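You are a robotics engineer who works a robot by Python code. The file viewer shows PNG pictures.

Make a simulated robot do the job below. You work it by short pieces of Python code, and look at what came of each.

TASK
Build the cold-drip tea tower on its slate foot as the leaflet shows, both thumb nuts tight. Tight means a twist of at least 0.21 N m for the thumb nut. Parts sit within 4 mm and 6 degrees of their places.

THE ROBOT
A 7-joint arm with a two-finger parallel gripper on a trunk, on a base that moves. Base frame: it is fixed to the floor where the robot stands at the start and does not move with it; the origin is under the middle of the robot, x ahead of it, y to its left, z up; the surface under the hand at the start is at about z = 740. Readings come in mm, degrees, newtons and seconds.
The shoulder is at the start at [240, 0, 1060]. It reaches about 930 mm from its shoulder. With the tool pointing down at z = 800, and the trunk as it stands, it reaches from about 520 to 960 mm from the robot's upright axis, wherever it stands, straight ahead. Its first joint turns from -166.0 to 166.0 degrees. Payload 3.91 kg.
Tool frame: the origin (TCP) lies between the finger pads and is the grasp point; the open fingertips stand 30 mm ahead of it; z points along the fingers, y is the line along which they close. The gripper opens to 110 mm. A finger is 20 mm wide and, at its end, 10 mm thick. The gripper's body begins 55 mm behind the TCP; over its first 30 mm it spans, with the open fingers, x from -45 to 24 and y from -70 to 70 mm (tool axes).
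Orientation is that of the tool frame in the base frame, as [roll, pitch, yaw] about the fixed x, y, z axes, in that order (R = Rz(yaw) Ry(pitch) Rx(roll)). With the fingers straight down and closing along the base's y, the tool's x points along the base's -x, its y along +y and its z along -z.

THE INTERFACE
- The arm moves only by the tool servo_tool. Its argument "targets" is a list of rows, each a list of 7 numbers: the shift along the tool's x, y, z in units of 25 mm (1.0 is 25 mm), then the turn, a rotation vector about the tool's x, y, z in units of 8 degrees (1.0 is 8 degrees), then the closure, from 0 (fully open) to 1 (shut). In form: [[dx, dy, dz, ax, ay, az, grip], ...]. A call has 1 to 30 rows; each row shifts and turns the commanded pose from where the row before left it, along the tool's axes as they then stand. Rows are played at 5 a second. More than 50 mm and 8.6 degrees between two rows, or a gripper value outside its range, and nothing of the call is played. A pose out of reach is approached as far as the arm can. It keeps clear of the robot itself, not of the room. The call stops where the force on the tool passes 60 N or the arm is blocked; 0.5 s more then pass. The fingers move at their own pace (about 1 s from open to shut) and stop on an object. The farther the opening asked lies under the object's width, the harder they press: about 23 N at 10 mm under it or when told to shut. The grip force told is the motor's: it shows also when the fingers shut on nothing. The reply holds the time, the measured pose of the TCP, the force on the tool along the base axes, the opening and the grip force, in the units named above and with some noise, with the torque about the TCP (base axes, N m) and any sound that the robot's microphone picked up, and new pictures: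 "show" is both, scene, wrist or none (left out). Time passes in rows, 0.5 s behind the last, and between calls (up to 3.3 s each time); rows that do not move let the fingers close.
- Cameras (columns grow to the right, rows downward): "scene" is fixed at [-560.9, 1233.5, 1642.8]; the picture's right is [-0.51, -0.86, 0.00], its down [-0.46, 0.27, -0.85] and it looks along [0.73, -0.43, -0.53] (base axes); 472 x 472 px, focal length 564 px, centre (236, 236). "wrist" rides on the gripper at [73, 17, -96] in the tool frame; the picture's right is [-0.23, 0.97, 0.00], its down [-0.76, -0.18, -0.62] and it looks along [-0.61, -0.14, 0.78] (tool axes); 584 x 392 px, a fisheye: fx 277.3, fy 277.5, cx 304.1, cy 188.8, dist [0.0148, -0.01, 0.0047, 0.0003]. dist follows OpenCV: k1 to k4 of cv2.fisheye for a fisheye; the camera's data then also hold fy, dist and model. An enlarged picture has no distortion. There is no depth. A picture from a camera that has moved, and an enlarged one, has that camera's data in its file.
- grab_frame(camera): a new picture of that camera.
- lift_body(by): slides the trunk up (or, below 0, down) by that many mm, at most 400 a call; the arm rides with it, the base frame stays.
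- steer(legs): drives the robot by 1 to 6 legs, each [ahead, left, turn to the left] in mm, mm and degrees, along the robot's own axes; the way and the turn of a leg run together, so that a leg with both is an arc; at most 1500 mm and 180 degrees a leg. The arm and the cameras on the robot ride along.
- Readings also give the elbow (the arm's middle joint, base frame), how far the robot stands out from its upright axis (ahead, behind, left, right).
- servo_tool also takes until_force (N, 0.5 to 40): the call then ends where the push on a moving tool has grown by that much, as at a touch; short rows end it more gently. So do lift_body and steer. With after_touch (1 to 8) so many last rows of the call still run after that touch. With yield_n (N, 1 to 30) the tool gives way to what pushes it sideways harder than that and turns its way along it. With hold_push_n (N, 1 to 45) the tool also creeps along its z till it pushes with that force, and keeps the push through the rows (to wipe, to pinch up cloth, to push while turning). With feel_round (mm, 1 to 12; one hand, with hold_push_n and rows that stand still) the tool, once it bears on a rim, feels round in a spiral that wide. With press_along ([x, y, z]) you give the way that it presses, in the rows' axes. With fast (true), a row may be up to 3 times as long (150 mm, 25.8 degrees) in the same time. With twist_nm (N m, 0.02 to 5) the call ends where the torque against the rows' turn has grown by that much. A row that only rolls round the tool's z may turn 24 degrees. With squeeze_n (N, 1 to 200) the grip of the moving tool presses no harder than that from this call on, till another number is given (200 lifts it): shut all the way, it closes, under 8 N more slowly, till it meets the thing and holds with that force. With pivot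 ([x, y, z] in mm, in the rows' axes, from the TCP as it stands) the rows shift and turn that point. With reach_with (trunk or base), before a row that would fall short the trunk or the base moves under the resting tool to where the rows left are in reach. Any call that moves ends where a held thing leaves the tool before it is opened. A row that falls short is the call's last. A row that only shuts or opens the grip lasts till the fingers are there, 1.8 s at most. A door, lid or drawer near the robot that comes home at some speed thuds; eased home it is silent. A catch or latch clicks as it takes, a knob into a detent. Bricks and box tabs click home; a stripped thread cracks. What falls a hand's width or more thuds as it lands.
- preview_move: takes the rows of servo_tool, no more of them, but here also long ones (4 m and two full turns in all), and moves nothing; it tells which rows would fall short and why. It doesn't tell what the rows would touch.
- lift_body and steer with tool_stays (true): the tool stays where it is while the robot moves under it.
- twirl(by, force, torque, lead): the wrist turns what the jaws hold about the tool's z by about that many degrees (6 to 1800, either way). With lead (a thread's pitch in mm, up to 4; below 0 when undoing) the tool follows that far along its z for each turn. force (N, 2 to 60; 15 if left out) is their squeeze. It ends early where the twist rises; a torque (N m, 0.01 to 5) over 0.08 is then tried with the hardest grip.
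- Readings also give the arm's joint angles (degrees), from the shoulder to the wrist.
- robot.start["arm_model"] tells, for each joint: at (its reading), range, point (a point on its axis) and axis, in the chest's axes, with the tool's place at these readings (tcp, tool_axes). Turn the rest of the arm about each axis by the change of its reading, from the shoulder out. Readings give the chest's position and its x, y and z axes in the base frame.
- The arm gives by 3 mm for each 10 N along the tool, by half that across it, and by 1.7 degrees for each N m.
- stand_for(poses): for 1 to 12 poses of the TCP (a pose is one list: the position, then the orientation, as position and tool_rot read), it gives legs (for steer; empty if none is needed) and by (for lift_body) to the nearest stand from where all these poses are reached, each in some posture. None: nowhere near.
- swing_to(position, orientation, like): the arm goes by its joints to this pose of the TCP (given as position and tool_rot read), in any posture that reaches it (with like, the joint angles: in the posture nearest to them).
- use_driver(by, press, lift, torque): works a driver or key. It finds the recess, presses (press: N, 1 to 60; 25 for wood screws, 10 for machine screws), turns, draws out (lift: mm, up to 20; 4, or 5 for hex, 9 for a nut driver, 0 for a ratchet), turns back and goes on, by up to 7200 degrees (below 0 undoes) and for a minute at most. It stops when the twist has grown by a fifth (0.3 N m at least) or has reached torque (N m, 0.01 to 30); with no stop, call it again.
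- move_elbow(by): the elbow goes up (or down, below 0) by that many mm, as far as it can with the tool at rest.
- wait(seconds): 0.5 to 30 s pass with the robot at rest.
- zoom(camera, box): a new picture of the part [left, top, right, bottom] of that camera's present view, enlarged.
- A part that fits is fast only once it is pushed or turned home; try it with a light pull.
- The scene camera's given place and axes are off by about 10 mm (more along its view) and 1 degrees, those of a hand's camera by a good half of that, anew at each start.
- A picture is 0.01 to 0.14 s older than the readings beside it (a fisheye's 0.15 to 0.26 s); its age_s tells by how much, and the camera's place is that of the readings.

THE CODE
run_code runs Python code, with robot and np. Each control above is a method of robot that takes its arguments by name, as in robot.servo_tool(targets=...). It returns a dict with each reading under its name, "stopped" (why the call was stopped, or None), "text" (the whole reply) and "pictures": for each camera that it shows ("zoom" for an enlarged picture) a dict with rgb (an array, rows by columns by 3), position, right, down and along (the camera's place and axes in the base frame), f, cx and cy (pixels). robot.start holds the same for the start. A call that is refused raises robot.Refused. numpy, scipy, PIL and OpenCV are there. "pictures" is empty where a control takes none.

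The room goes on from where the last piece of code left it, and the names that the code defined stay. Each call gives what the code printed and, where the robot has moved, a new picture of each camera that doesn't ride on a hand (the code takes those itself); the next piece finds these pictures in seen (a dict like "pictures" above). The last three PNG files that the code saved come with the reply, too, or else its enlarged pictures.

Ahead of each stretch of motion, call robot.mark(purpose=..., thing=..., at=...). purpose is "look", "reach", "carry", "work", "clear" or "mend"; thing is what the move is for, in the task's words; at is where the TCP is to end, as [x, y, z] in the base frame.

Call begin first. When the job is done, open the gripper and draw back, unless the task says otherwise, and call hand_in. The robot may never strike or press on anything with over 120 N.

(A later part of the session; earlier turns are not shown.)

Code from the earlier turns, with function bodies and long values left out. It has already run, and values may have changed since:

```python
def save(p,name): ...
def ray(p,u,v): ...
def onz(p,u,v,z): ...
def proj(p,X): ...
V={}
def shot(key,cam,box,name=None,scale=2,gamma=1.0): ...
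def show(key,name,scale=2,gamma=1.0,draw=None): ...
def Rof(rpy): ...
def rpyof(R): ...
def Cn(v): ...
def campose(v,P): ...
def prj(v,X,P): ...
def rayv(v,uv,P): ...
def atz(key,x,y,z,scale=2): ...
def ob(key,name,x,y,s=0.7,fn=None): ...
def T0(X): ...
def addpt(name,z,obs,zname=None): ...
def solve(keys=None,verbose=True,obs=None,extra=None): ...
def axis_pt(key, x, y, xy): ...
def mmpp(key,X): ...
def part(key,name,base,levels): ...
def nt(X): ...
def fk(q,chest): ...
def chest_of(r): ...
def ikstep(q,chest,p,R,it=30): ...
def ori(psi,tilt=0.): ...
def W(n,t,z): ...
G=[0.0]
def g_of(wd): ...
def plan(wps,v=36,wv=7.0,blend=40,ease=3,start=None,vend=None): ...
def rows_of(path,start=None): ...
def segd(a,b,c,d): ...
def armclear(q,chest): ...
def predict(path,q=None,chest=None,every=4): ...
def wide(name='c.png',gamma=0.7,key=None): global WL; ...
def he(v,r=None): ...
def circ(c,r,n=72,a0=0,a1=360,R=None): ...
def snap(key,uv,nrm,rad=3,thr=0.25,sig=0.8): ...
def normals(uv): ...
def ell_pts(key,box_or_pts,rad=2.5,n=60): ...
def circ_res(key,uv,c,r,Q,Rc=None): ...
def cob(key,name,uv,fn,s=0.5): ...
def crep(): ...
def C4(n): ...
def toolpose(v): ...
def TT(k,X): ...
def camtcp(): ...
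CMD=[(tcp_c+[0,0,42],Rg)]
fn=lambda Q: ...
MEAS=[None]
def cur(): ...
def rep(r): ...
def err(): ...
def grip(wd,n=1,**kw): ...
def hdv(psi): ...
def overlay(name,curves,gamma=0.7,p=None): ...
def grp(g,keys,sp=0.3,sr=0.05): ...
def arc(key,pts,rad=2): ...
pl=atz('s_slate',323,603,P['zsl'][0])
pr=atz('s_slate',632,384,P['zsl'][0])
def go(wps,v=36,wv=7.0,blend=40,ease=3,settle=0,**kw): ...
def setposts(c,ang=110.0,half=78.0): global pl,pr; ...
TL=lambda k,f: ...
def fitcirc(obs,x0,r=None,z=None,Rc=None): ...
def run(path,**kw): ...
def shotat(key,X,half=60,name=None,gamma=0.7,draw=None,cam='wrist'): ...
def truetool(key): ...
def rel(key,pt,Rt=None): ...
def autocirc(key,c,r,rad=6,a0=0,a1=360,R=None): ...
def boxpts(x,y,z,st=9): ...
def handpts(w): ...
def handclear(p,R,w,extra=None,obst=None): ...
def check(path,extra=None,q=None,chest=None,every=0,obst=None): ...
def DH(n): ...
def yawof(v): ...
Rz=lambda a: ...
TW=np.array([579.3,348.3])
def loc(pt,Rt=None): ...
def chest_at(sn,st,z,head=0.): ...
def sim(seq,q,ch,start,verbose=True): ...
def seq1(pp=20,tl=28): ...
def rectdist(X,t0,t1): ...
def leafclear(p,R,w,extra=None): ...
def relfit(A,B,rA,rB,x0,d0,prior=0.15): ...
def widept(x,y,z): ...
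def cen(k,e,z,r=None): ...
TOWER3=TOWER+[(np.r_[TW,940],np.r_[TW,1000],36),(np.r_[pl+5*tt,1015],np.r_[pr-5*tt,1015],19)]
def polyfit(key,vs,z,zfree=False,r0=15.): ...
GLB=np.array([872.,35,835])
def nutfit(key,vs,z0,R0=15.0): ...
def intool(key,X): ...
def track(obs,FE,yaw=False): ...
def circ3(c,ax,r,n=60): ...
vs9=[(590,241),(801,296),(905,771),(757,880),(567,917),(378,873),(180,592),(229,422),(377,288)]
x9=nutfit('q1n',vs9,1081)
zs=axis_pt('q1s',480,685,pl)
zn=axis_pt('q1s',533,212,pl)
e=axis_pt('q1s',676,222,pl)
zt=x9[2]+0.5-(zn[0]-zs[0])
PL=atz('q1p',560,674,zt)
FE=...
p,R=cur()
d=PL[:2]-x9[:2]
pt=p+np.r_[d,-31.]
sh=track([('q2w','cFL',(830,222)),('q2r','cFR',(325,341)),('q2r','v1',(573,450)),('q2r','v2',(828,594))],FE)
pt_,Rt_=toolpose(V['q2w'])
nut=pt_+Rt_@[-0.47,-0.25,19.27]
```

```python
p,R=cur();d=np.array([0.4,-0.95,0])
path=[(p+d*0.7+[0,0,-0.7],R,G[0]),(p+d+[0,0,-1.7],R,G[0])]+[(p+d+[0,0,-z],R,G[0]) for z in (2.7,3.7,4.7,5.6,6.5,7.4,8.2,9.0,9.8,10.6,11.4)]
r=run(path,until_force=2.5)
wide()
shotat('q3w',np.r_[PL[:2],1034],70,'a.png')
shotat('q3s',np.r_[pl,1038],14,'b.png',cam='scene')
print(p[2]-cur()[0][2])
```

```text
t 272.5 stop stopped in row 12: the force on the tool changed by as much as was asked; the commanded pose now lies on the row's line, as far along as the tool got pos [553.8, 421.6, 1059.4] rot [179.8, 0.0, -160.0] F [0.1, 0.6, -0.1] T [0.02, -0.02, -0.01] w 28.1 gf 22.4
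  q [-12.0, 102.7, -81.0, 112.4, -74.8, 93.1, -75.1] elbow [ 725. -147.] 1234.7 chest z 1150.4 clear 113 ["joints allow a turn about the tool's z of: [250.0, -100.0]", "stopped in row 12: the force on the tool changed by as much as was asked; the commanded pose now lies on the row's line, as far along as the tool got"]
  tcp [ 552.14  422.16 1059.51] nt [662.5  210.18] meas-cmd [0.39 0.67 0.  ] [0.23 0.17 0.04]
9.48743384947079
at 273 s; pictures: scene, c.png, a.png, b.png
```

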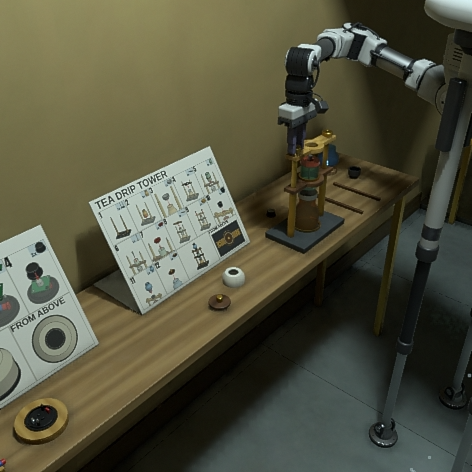

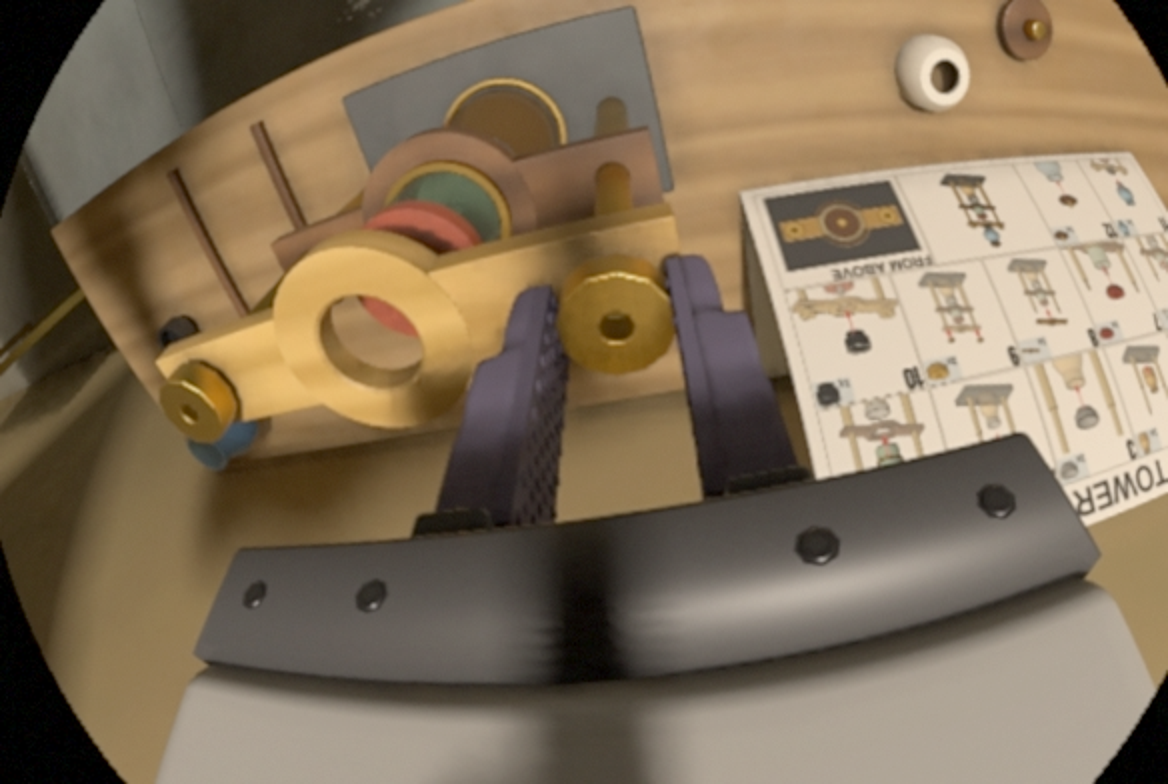

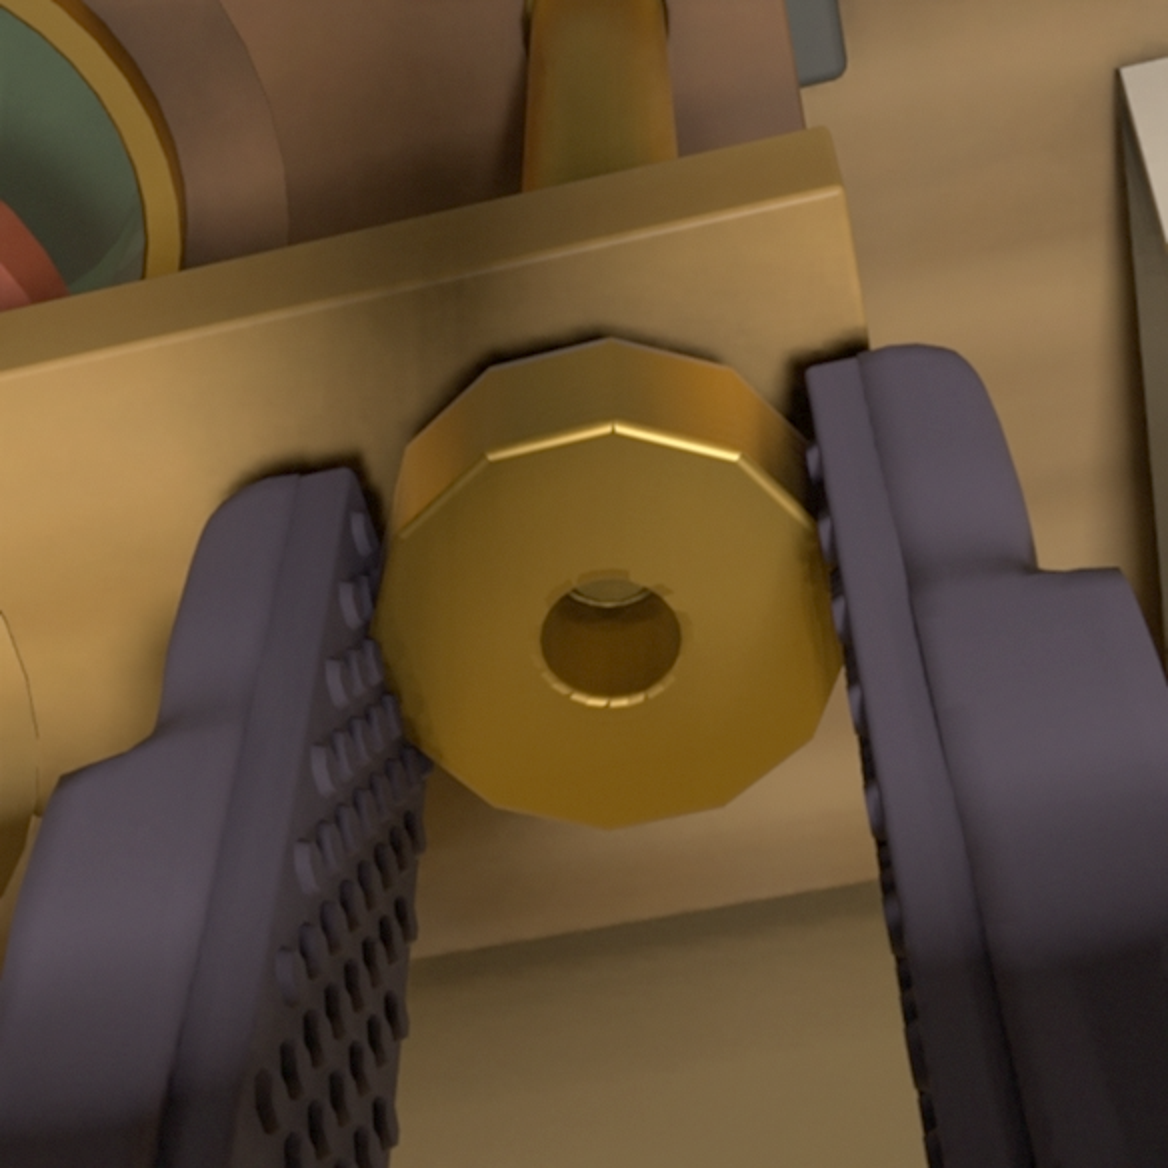

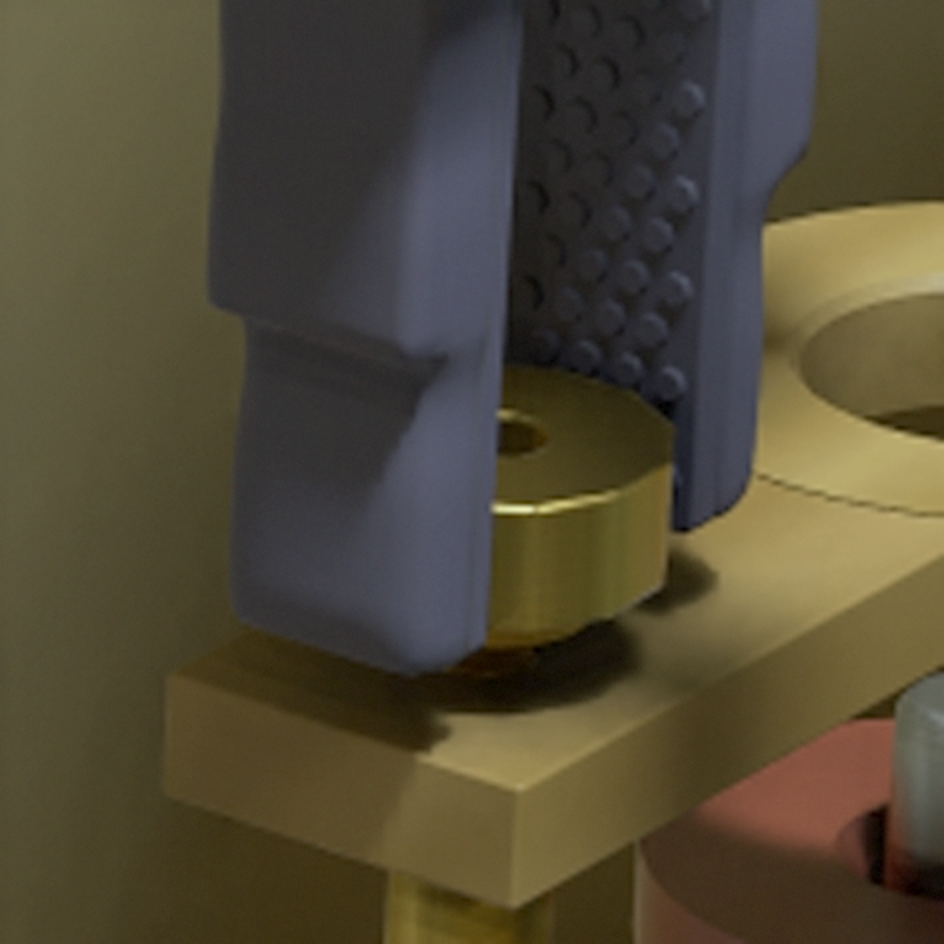

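```python
robot.mark(purpose='work',thing='second thumb nut',at=[553.,421.,1055.])
r=rep(robot.twirl(by=1800,lead=1.25,torque=0.3));CMD[0]=MEAS[0];G[0]=g_of(r['gripper_width'])
print(r['text'])
wide()
shotat('q4w',np.r_[PL[:2],1034],70,'a.png')
shotat('q4s',np.r_[pl,1038],14,'b.png',cam='scene')
```

```text
t 331.6 stop None pos [553.6, 422.3, 1057.5] rot [-179.9, -1.0, -30.7] F [0.3, 0.6, 0.3] T [-0.01, 0.04, 0.02] w 43.4 gf 0.0
  q [-12.0, 123.8, -95.5, 112.3, -60.2, 74.2, 148.1] elbow [ 678. -140.] 1348.3 chest z 1149.4 clear 109 ['mean force: [0.17, -0.12, -0.1]', 'fingers rolled: 1130.0', 'strokes: 7']
time_s: 331.6
position: [553.6, 422.3, 1057.5]
tool_rot: [-179.9, -1.0, -30.7]
ft_force: [0.3, 0.6, 0.3]
mean force: [0.17, -0.12, -0.1]
wrist_torque: [-0.01, 0.04, 0.02]
gripper_width: 43.4
grasp_force: 0.0
joint angles: [-12.0, 123.8, -95.5, 112.3, -60.2, 74.2, 148.1]
elbow: [685.3, 98.0, 1348.3]
trunk travel left (down, up): [-666.0, 17.0]
robot x, y, heading: [156.9, 10.2, -0.8]
stands out: [606.0, 340.0, 480.0, 340.0]
chest position: [295.4, 7.9, 1149.4]
chest axes: [[0.9999, -0.0146, 0.0], [0.0146, 0.9999, 0.0], [0.0, 0.0, 1.0]]
fingers rolled: 1130.0
strokes: 7
at 332 s; pictures: scene, c.png, a.png, b.png
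```

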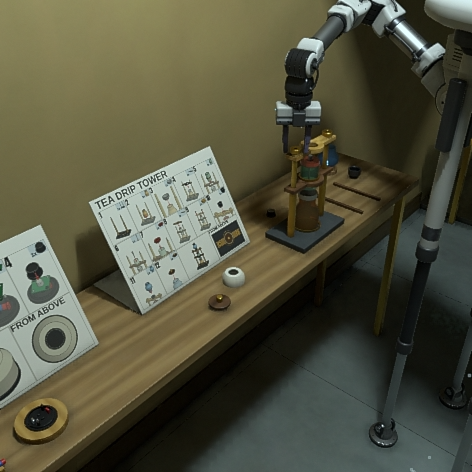

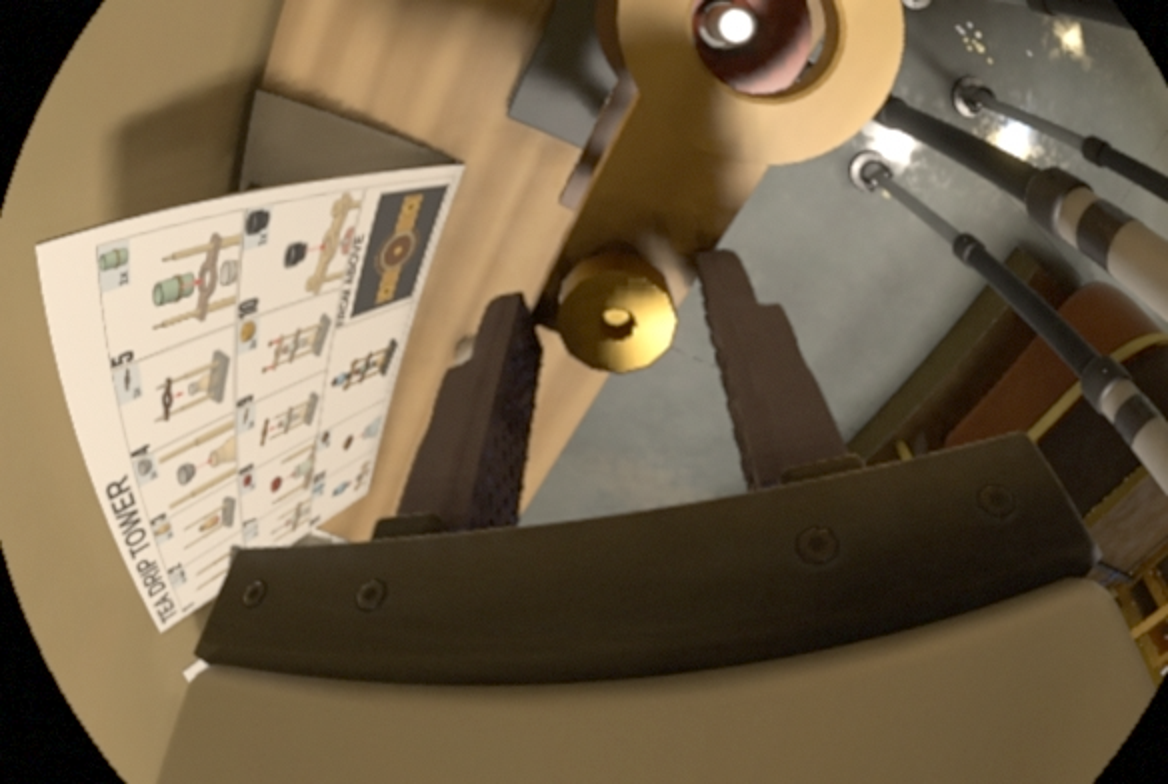

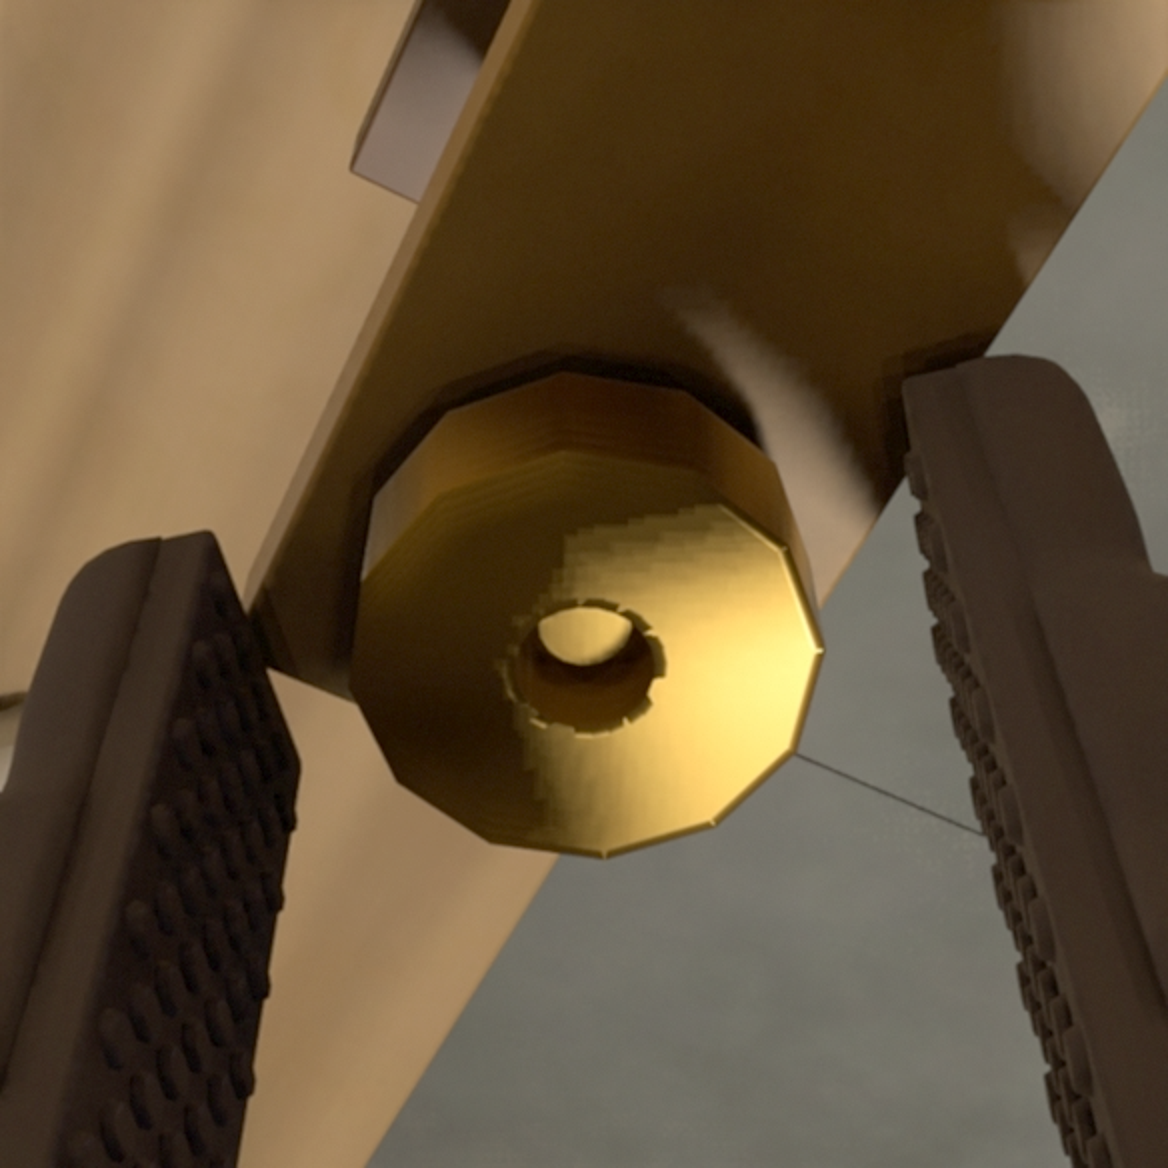

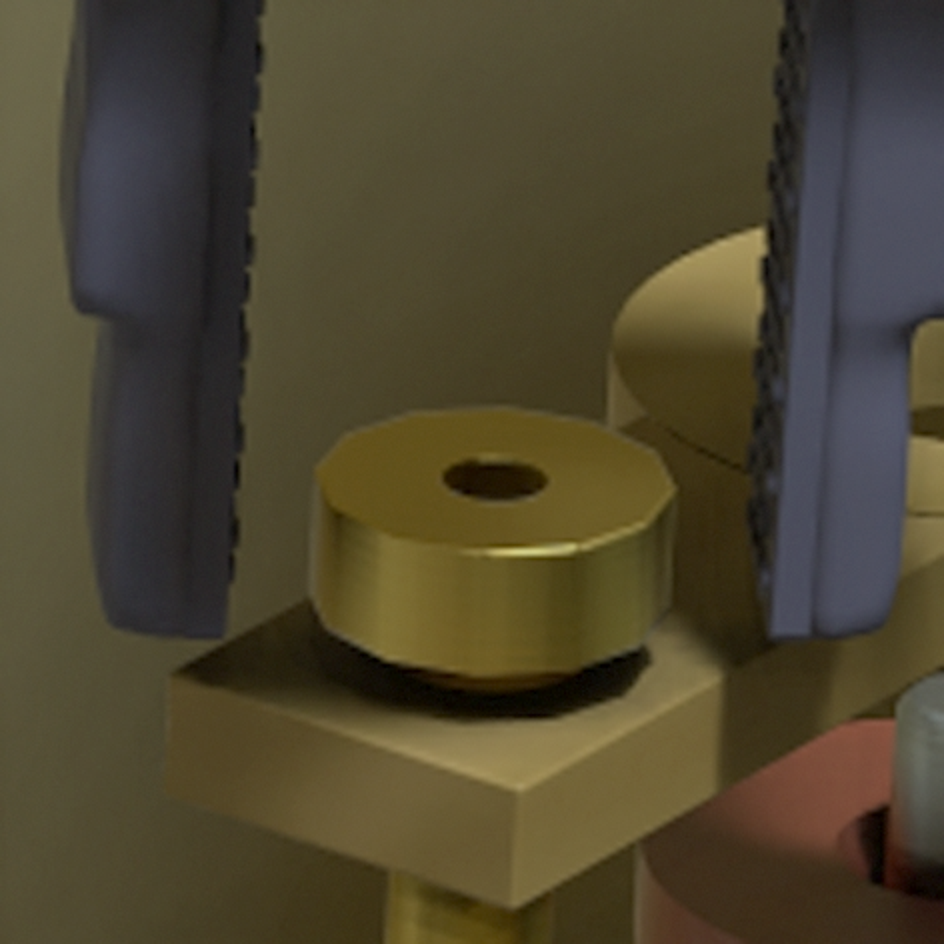

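```python
print(axis_pt('q4s',495,477,pl))
r=rep(robot.twirl(by=900,lead=1.25,torque=0.3));CMD[0]=MEAS[0];G[0]=g_of(r['gripper_width'])
print(r['text'])
wide()
shotat('q5w',np.r_[PL[:2],1034],70,'a.png')
shotat('q5s',np.r_[pl,1038],14,'b.png',cam='scene')
```

```text
(np.float64(1037.656083081023), array(-1.99))
t 365.4 stop the twist at the wrist rose to the torque asked for pos [552.5, 422.7, 1057.4] rot [179.7, -0.4, 37.6] F [-0.7, 0.3, 0.3] T [0.0, 0.02, 0.0] w 42.9 gf 0.0
  q [-11.2, 115.8, -89.9, 112.6, -66.3, 80.7, 83.4] elbow [ 700. -144.] 1306.1 chest z 1149.4 clear 109 ['mean force: [0.03, -0.02, -0.03]', 'fingers rolled: 322.0', 'strokes: 4', 'stopped: the twist at the wrist rose to the torque asked for']
time_s: 365.4
position: [552.5, 422.7, 1057.4]
tool_rot: [179.7, -0.4, 37.6]
ft_force: [-0.7, 0.3, 0.3]
mean force: [0.03, -0.02, -0.03]
wrist_torque: [0.0, 0.02, 0.0]
gripper_width: 42.9
grasp_force: 0.0
joint angles: [-11.2, 115.8, -89.9, 112.6, -66.3, 80.7, 83.4]
elbow: [707.1, 101.3, 1306.1]
trunk travel left (down, up): [-665.0, 17.0]
robot x, y, heading: [156.9, 10.2, -0.8]
stands out: [629.0, 340.0, 477.0, 340.0]
chest position: [295.4, 7.9, 1149.4]
chest axes: [[0.9999, -0.0146, 0.0], [0.0146, 0.9999, 0.0], [0.0, 0.0, 1.0]]
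fingers rolled: 322.0
strokes: 4
stopped: the twist at the wrist rose to the torque asked for
at 365 s; pictures: scene, c.png, a.png, b.png
```

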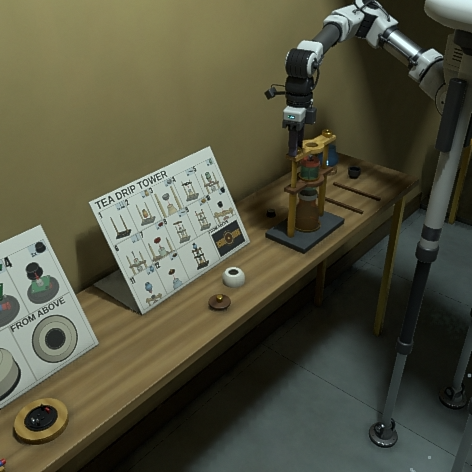

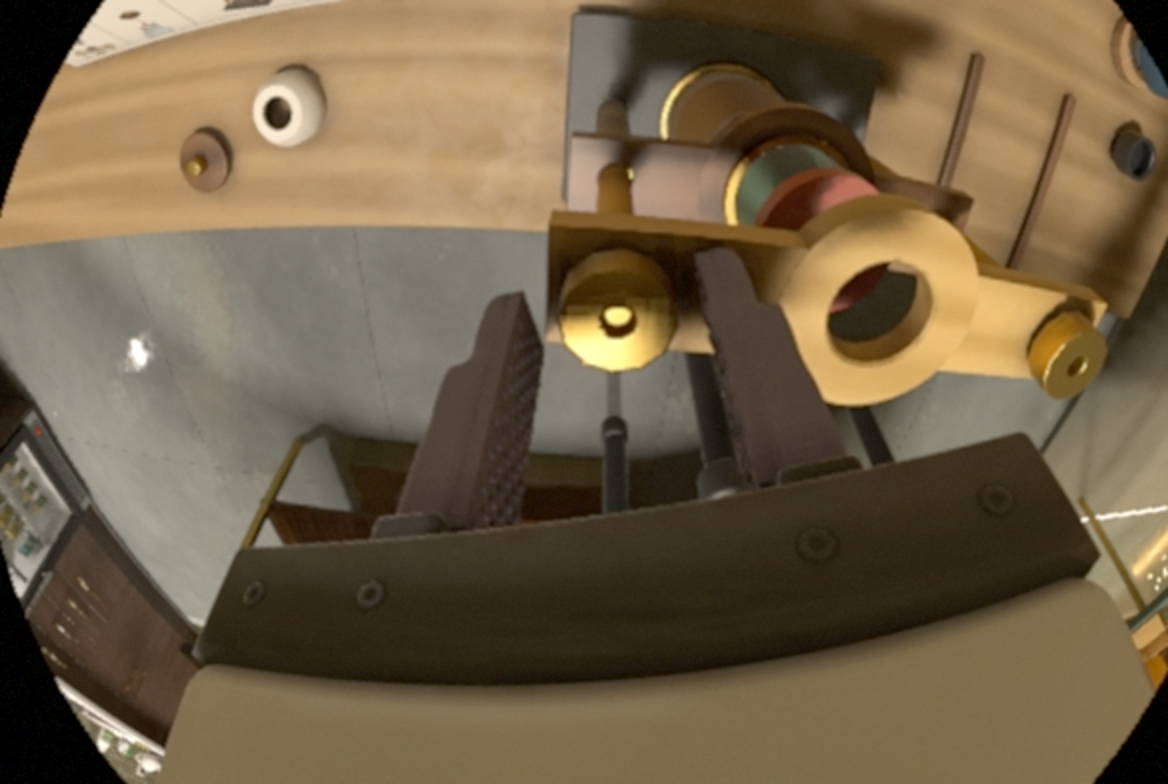

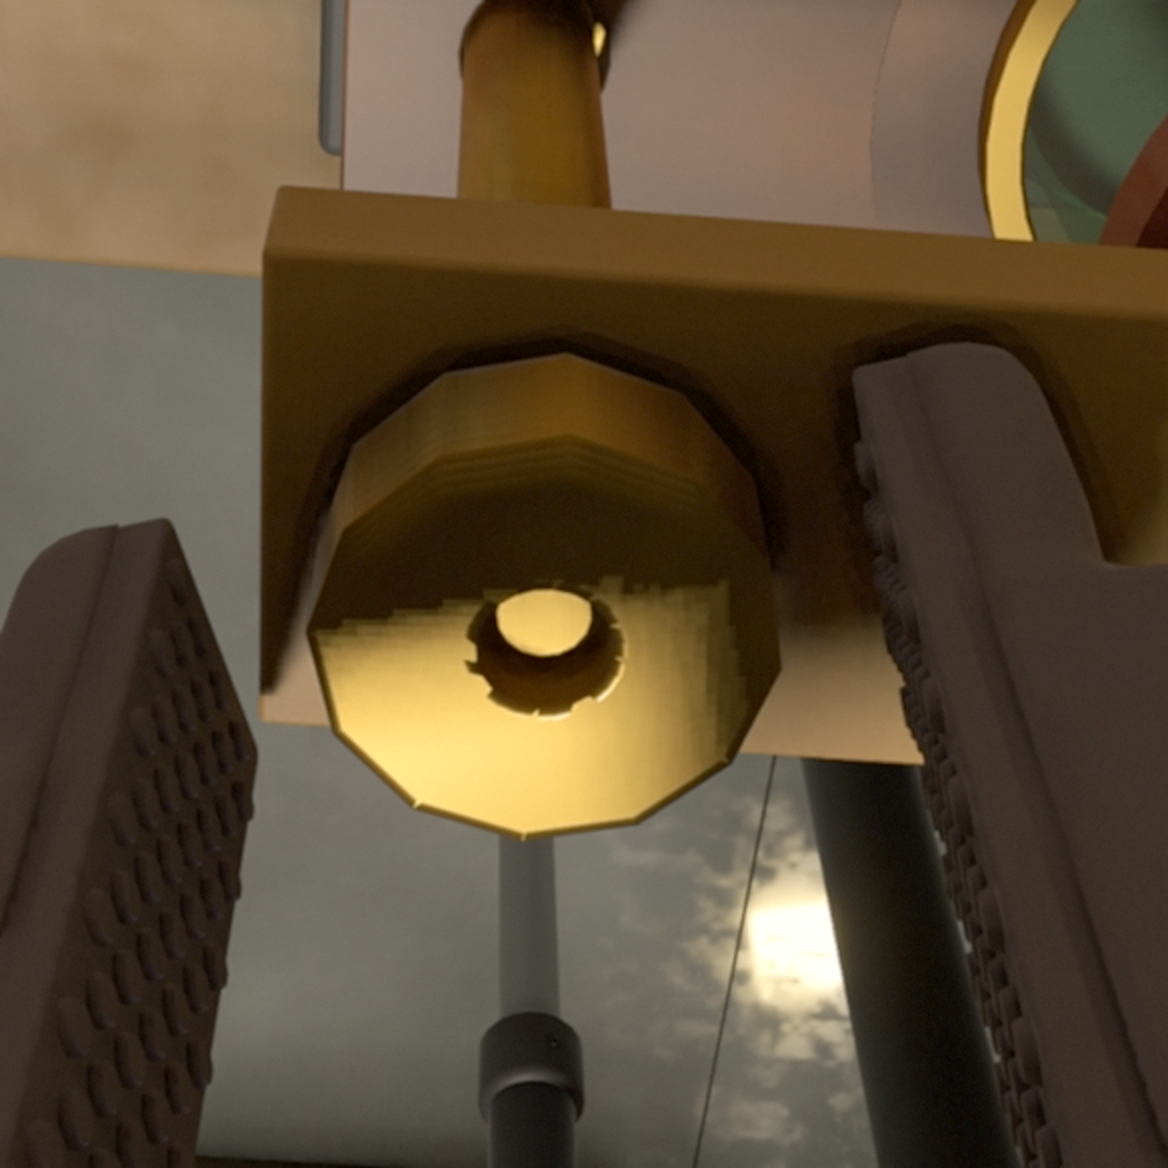

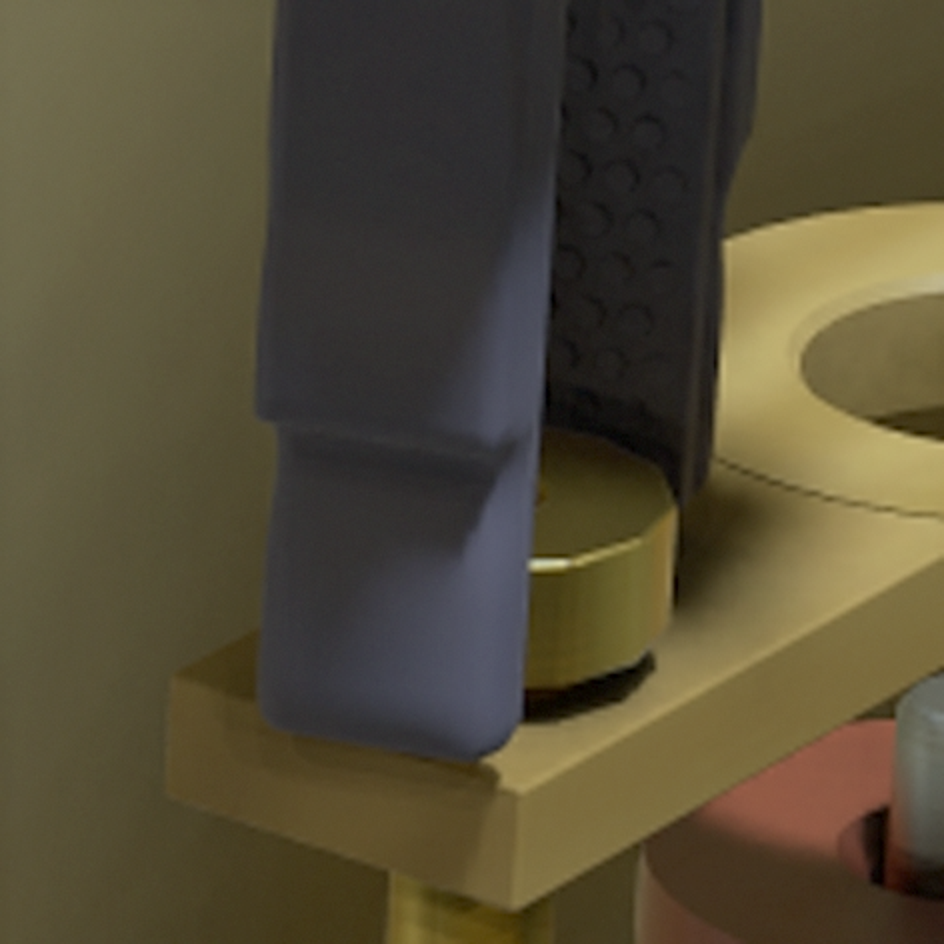

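```python
show('cupb','a.png',gamma=0.55);show('glbb','c.png',gamma=0.6)
shotat('gls',np.array([873,41,790.]),26,'b.png',cam='scene',gamma=0.6)
```

```text
at 365 s; pictures: a.png, c.png, b.png
```

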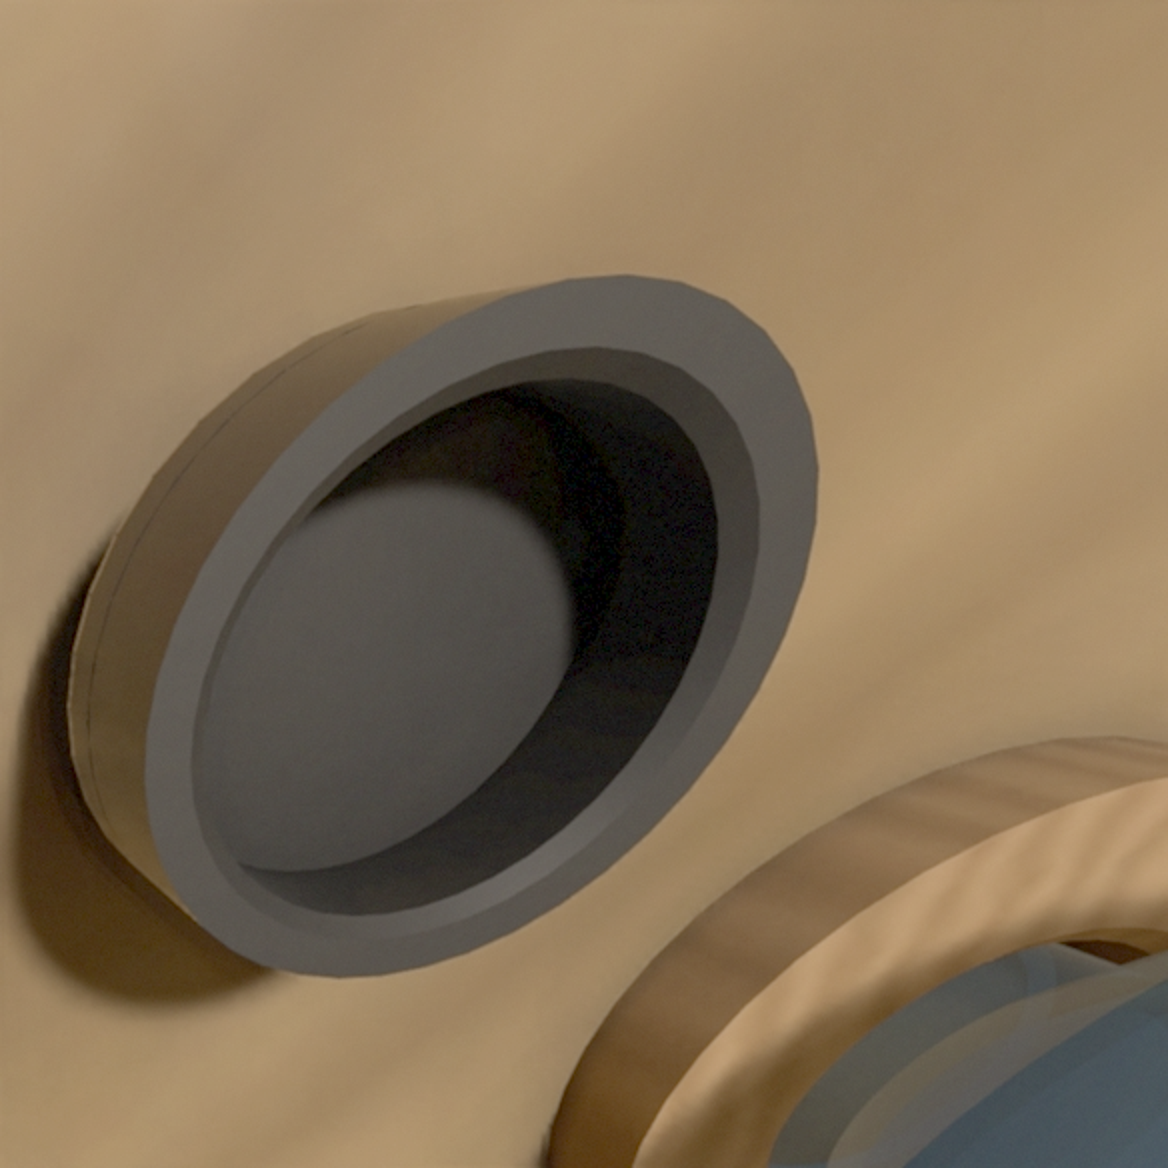

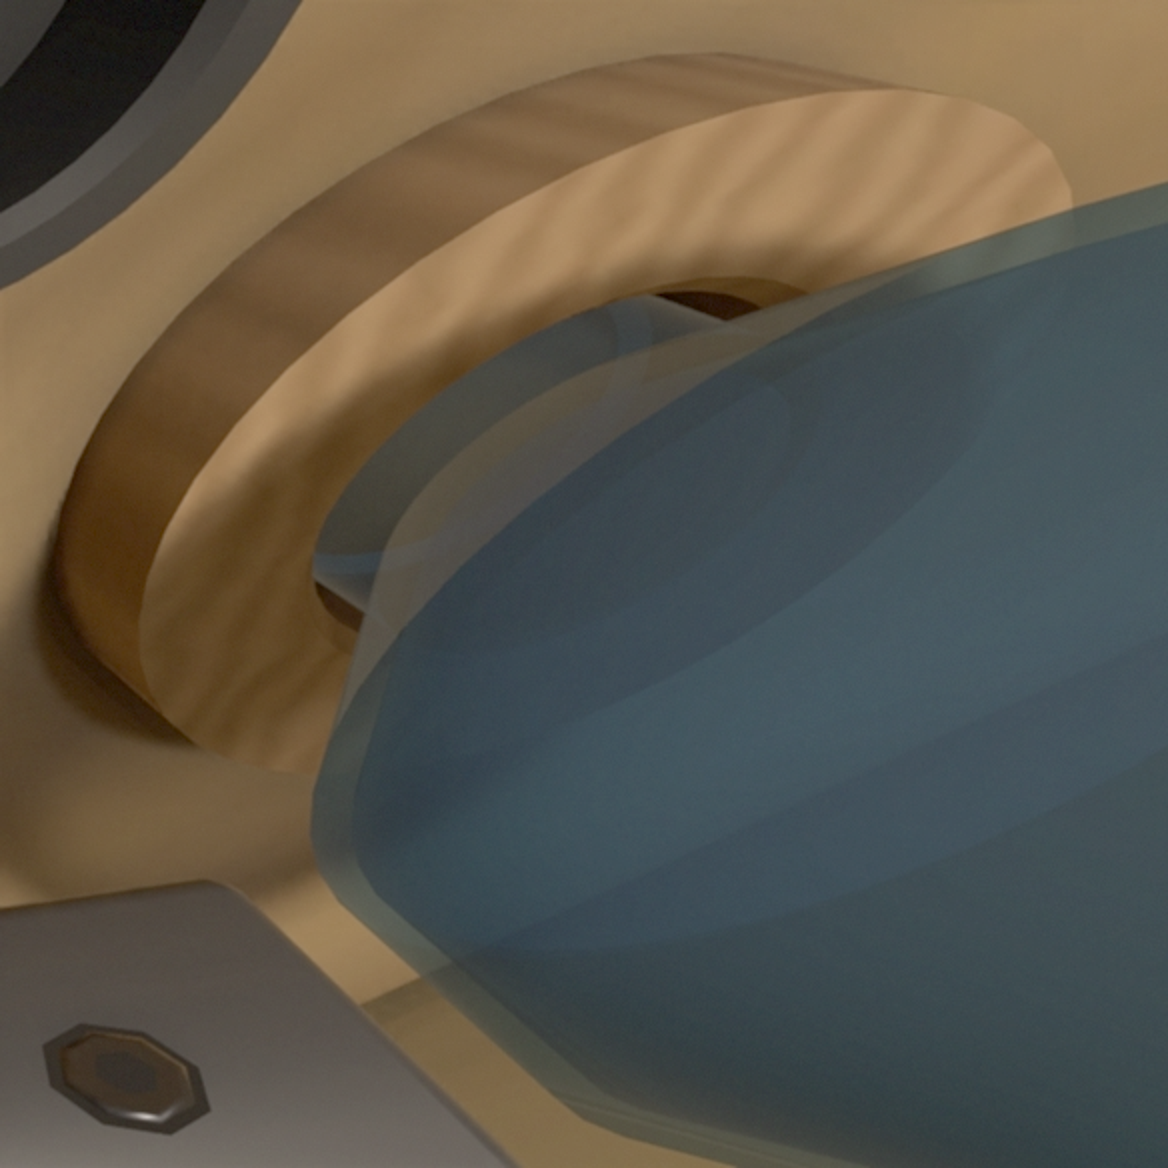

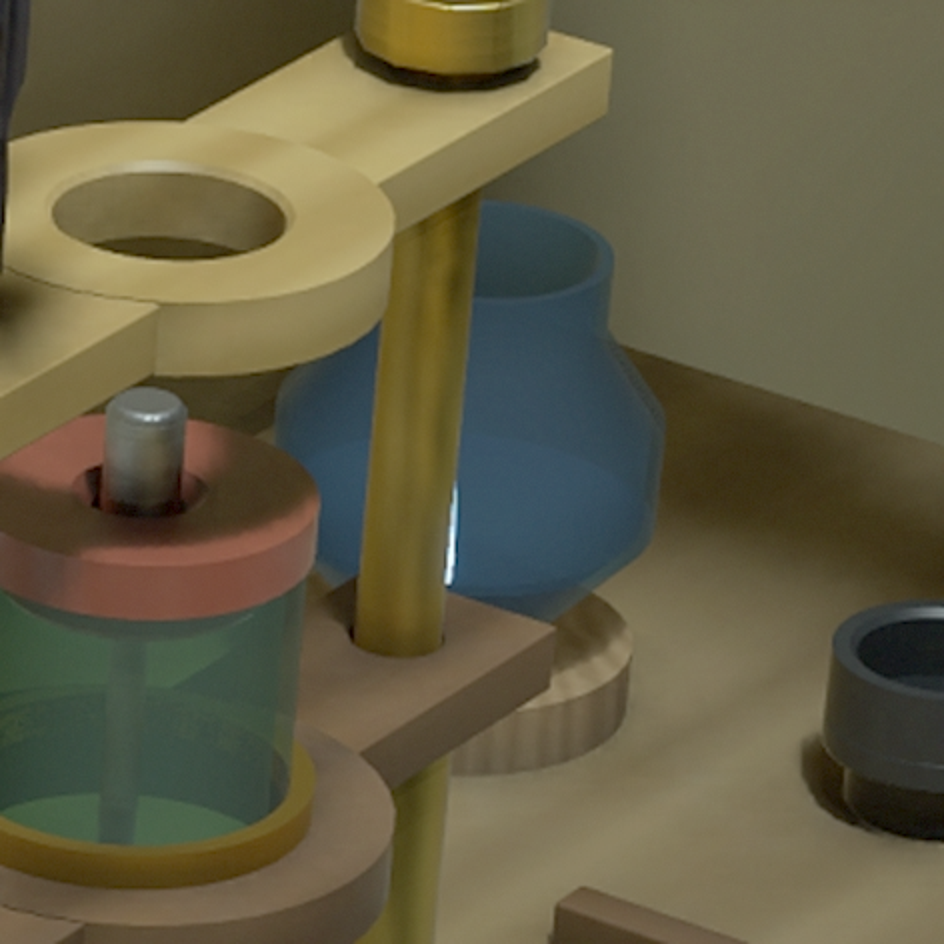

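```python
uo=ell_pts('cupb',[(630,275),(770,335),(818,470),(770,670),(620,855),(440,958),(340,977),(215,935),(148,770),(185,600),(310,425),(480,310)])
uc=ell_pts('cupb',[(600,346),(720,400),(759,520),(700,720),(540,885),(360,938),(240,895),(191,760),(235,600),(350,455),(490,368)])
ub=arc('cupb',[(560,380),(680,425),(717,540),(670,705),(520,860),(360,914),(270,895)])
for z in(771,772,773,774): c=fitcirc([('cupb',uo)],[786,-10,z,22.7],z=z)
c=fitcirc([('cupb',uo)],[786,-10,773,22.7],r=22.7)
fitcirc([('cupb',uc)],[786,-10,c[2],18.5],z=c[2])
for dz in(1,1.5,2):fitcirc([('cupb',ub)],[786,-10,c[2],18.5],z=c[2]-dz)
CUP=c[:3].copy()
OBST=list(TOWER3)+[(np.r_[pr,1025],np.r_[pr,1026],15),(np.r_[pl,1025],np.r_[pl,1026],15),(np.r_[GLB[:2],760],np.r_[GLB[:2],805],42)]
G[0]=g_of(43);p,R=cur();print(p,yawof(R))
for ps in(-70,-40,-10):
    wps=[(p+[0,0,42],ori(-132),50),(W(680,0,1100),ori(-132+(ps+132)*0.5),58),(W(725,-230,940),ori(ps),64),(np.r_[CUP[:2],870],ori(ps),64),(np.r_[CUP[:2],830],ori(ps),64)]
    path=plan(wps,v=36,wv=8.3,blend=30,ease=2);print(ps)
    q=check(path,every=4)
    print([round(handclear(np.r_[CUP[:2],z],ori(ps),64)) for z in (830,810,787)])
```

```text
fit [786.25  -9.83 771.    22.91] rms 0.21 n 59
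   fit [785.77 -10.28 772.    22.67] rms 0.21 n 59
   fit [785.29 -10.74 773.    22.43] rms 0.21 n 59
   fit [784.81 -11.19 774.    22.2 ] rms 0.21 n 59
   fit [785.82 -10.23 771.89  22.7 ] rms 0.21 n 59
   fit [785.85 -10.2  771.89  19.26] rms 0.22 n 58
   fit [785.59 -10.43 770.89  17.64] rms 0.12 n 29
   fit [785.83 -10.21 770.39  17.73] rms 0.12 n 29
   fit [786.07  -9.99 769.89  17.82] rms 0.12 n 29
[ 551.76  422.03 1057.17] [ 37.62 -52.38   6.36]
-70
rows 21 hand clear [  1  22  28  35  34  34  31  30  40  55  82 110 113 122 122  94  67  42  20  11   8]
0 nt [662. 210.] 1065 q [-11. 116. -89. 112. -66.  82.  81.] elbow [ 698. -147.] 1309 clear 111 err 0.000
4 nt [670. 116.] 1100 q [  6. 113. -77. 121. -63.  88.  55.] elbow [ 681. -246.] 1300 clear 151 err 0.000
8 nt [684. -19.] 1086 q [ 29. 103. -70. 132. -67.  95.  24.] elbow [ 623. -372.] 1244 clear 146 err 0.000
12 nt [ 706. -132.] 1008 q [ 48.  91. -79. 136. -81.  97.  -9.] elbow [ 539. -450.] 1163 clear 159 err 0.000
16 nt [ 727. -240.] 923 q [ 62.  84. -91. 129. -95.  93. -43.] elbow [ 456. -478.] 1110 clear 185 err 0.000
20 nt [ 736. -276.] 830 q [  65.   78. -102.  123. -107.   86.  -51.] elbow [ 436. -475.] 1068 clear 97 err 0.000
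min clear 97
[8, 5, 5]
-40
rows 21 hand clear [  1  22  28  35  34  36  31  34  48  67  95  94  98 110 127 101  72  43  21  12   9]
0 nt [662. 210.] 1065 q [-11. 116. -89. 112. -66.  82.  81.] elbow [ 698. -147.] 1309 clear 111 err 0.000
4 nt [670. 116.] 1100 q [  6. 112. -76. 121. -64.  89.  48.] elbow [ 684. -245.] 1294 clear 151 err 0.000
8 nt [684. -19.] 1086 q [ 28. 101. -69. 132. -68.  98.   9.] elbow [ 630. -371.] 1228 clear 146 err 0.000
12 nt [ 706. -132.] 1008 q [ 47.  87. -77. 136. -83. 101. -32.] elbow [ 543. -447.] 1141 clear 159 err 0.000
16 nt [ 727. -240.] 923 q [ 62.  80. -89. 129. -97.  97. -74.] elbow [ 455. -475.] 1088 clear 185 err 0.000
20 nt [ 736. -276.] 830 q [  66.   75. -100.  123. -109.   90.  -82.] elbow [ 431. -470.] 1048 clear 97 err 0.000
min clear 97
[9, 7, 7]
-10
rows 22 hand clear [  2  23  29  33  36  35  37  31  36  50  69  95  91  91 103 127 117  88  58  35  27  27]
0 nt [662. 210.] 1066 q [-11. 116. -89. 112. -66.  82.  81.] elbow [ 698. -147.] 1309 clear 112 err 0.000
4 nt [669. 132.] 1099 q [  3. 112. -77. 120. -64.  89.  48.] elbow [ 690. -229.] 1294 clear 151 err 0.000
8 nt [679.  18.] 1099 q [ 21. 103. -68. 129. -66.  98.   7.] elbow [ 655. -337.] 1240 clear 149 err 0.000
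12 nt [699. -98.] 1032 q [ 40.  87. -73. 136. -79. 104. -40.] elbow [ 579. -426.] 1144 clear 147 err 0.000
16 nt [ 722. -214.] 950 q [ 58.  78. -84. 132. -95. 103. -94.] elbow [ 476. -468.] 1079 clear 211 err 0.000
20 nt [ 736. -276.] 839 q [  66.   72.  -98.  123. -109.   94. -113.] elbow [ 428. -466.] 1033 clear 105 err 0.000
21 nt [ 736. -276.] 830 q [  66.   71.  -99.  123. -110.   93. -113.] elbow [ 428. -465.] 1029 clear 97 err 0.000
min clear 97
[27, 25, 23]
at 365 s; pictures: none, as the robot has not moved
```

```python
robot.mark(purpose='reach',thing='black cup',at=[786.,-10.,787.])
r=run(path+[path[-1]]*2)
wide()
shotat('c1',CUP,62,'a.png',gamma=0.55)
shotat('g1',np.r_[GLB[:2],800],95,'b.png',gamma=0.6)
```

```text
t 370.5 stop None pos [788.5, -9.5, 829.5] rot [179.8, 0.0, 170.1] F [-0.6, 0.6, 0.1] T [0.02, 0.0, 0.01] w 63.8 gf 0.0
  q [64.5, 78.6, -102.4, 122.4, -106.3, 85.8, -111.2] elbow [ 439. -474.] 1069.7 chest z 1149.6 clear 97 ['mean force: [0.26, 0.08, -0.17]', "joints allow a turn about the tool's z of: [290.0, -60.0]"]
  tcp [786.1   -9.87 830.88] nt [ 736.29 -275.57] meas-cmd [0.29 0.37 0.88] [ 0.11 -0.03  0.17]
at 371 s; pictures: scene, c.png, a.png, b.png
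```

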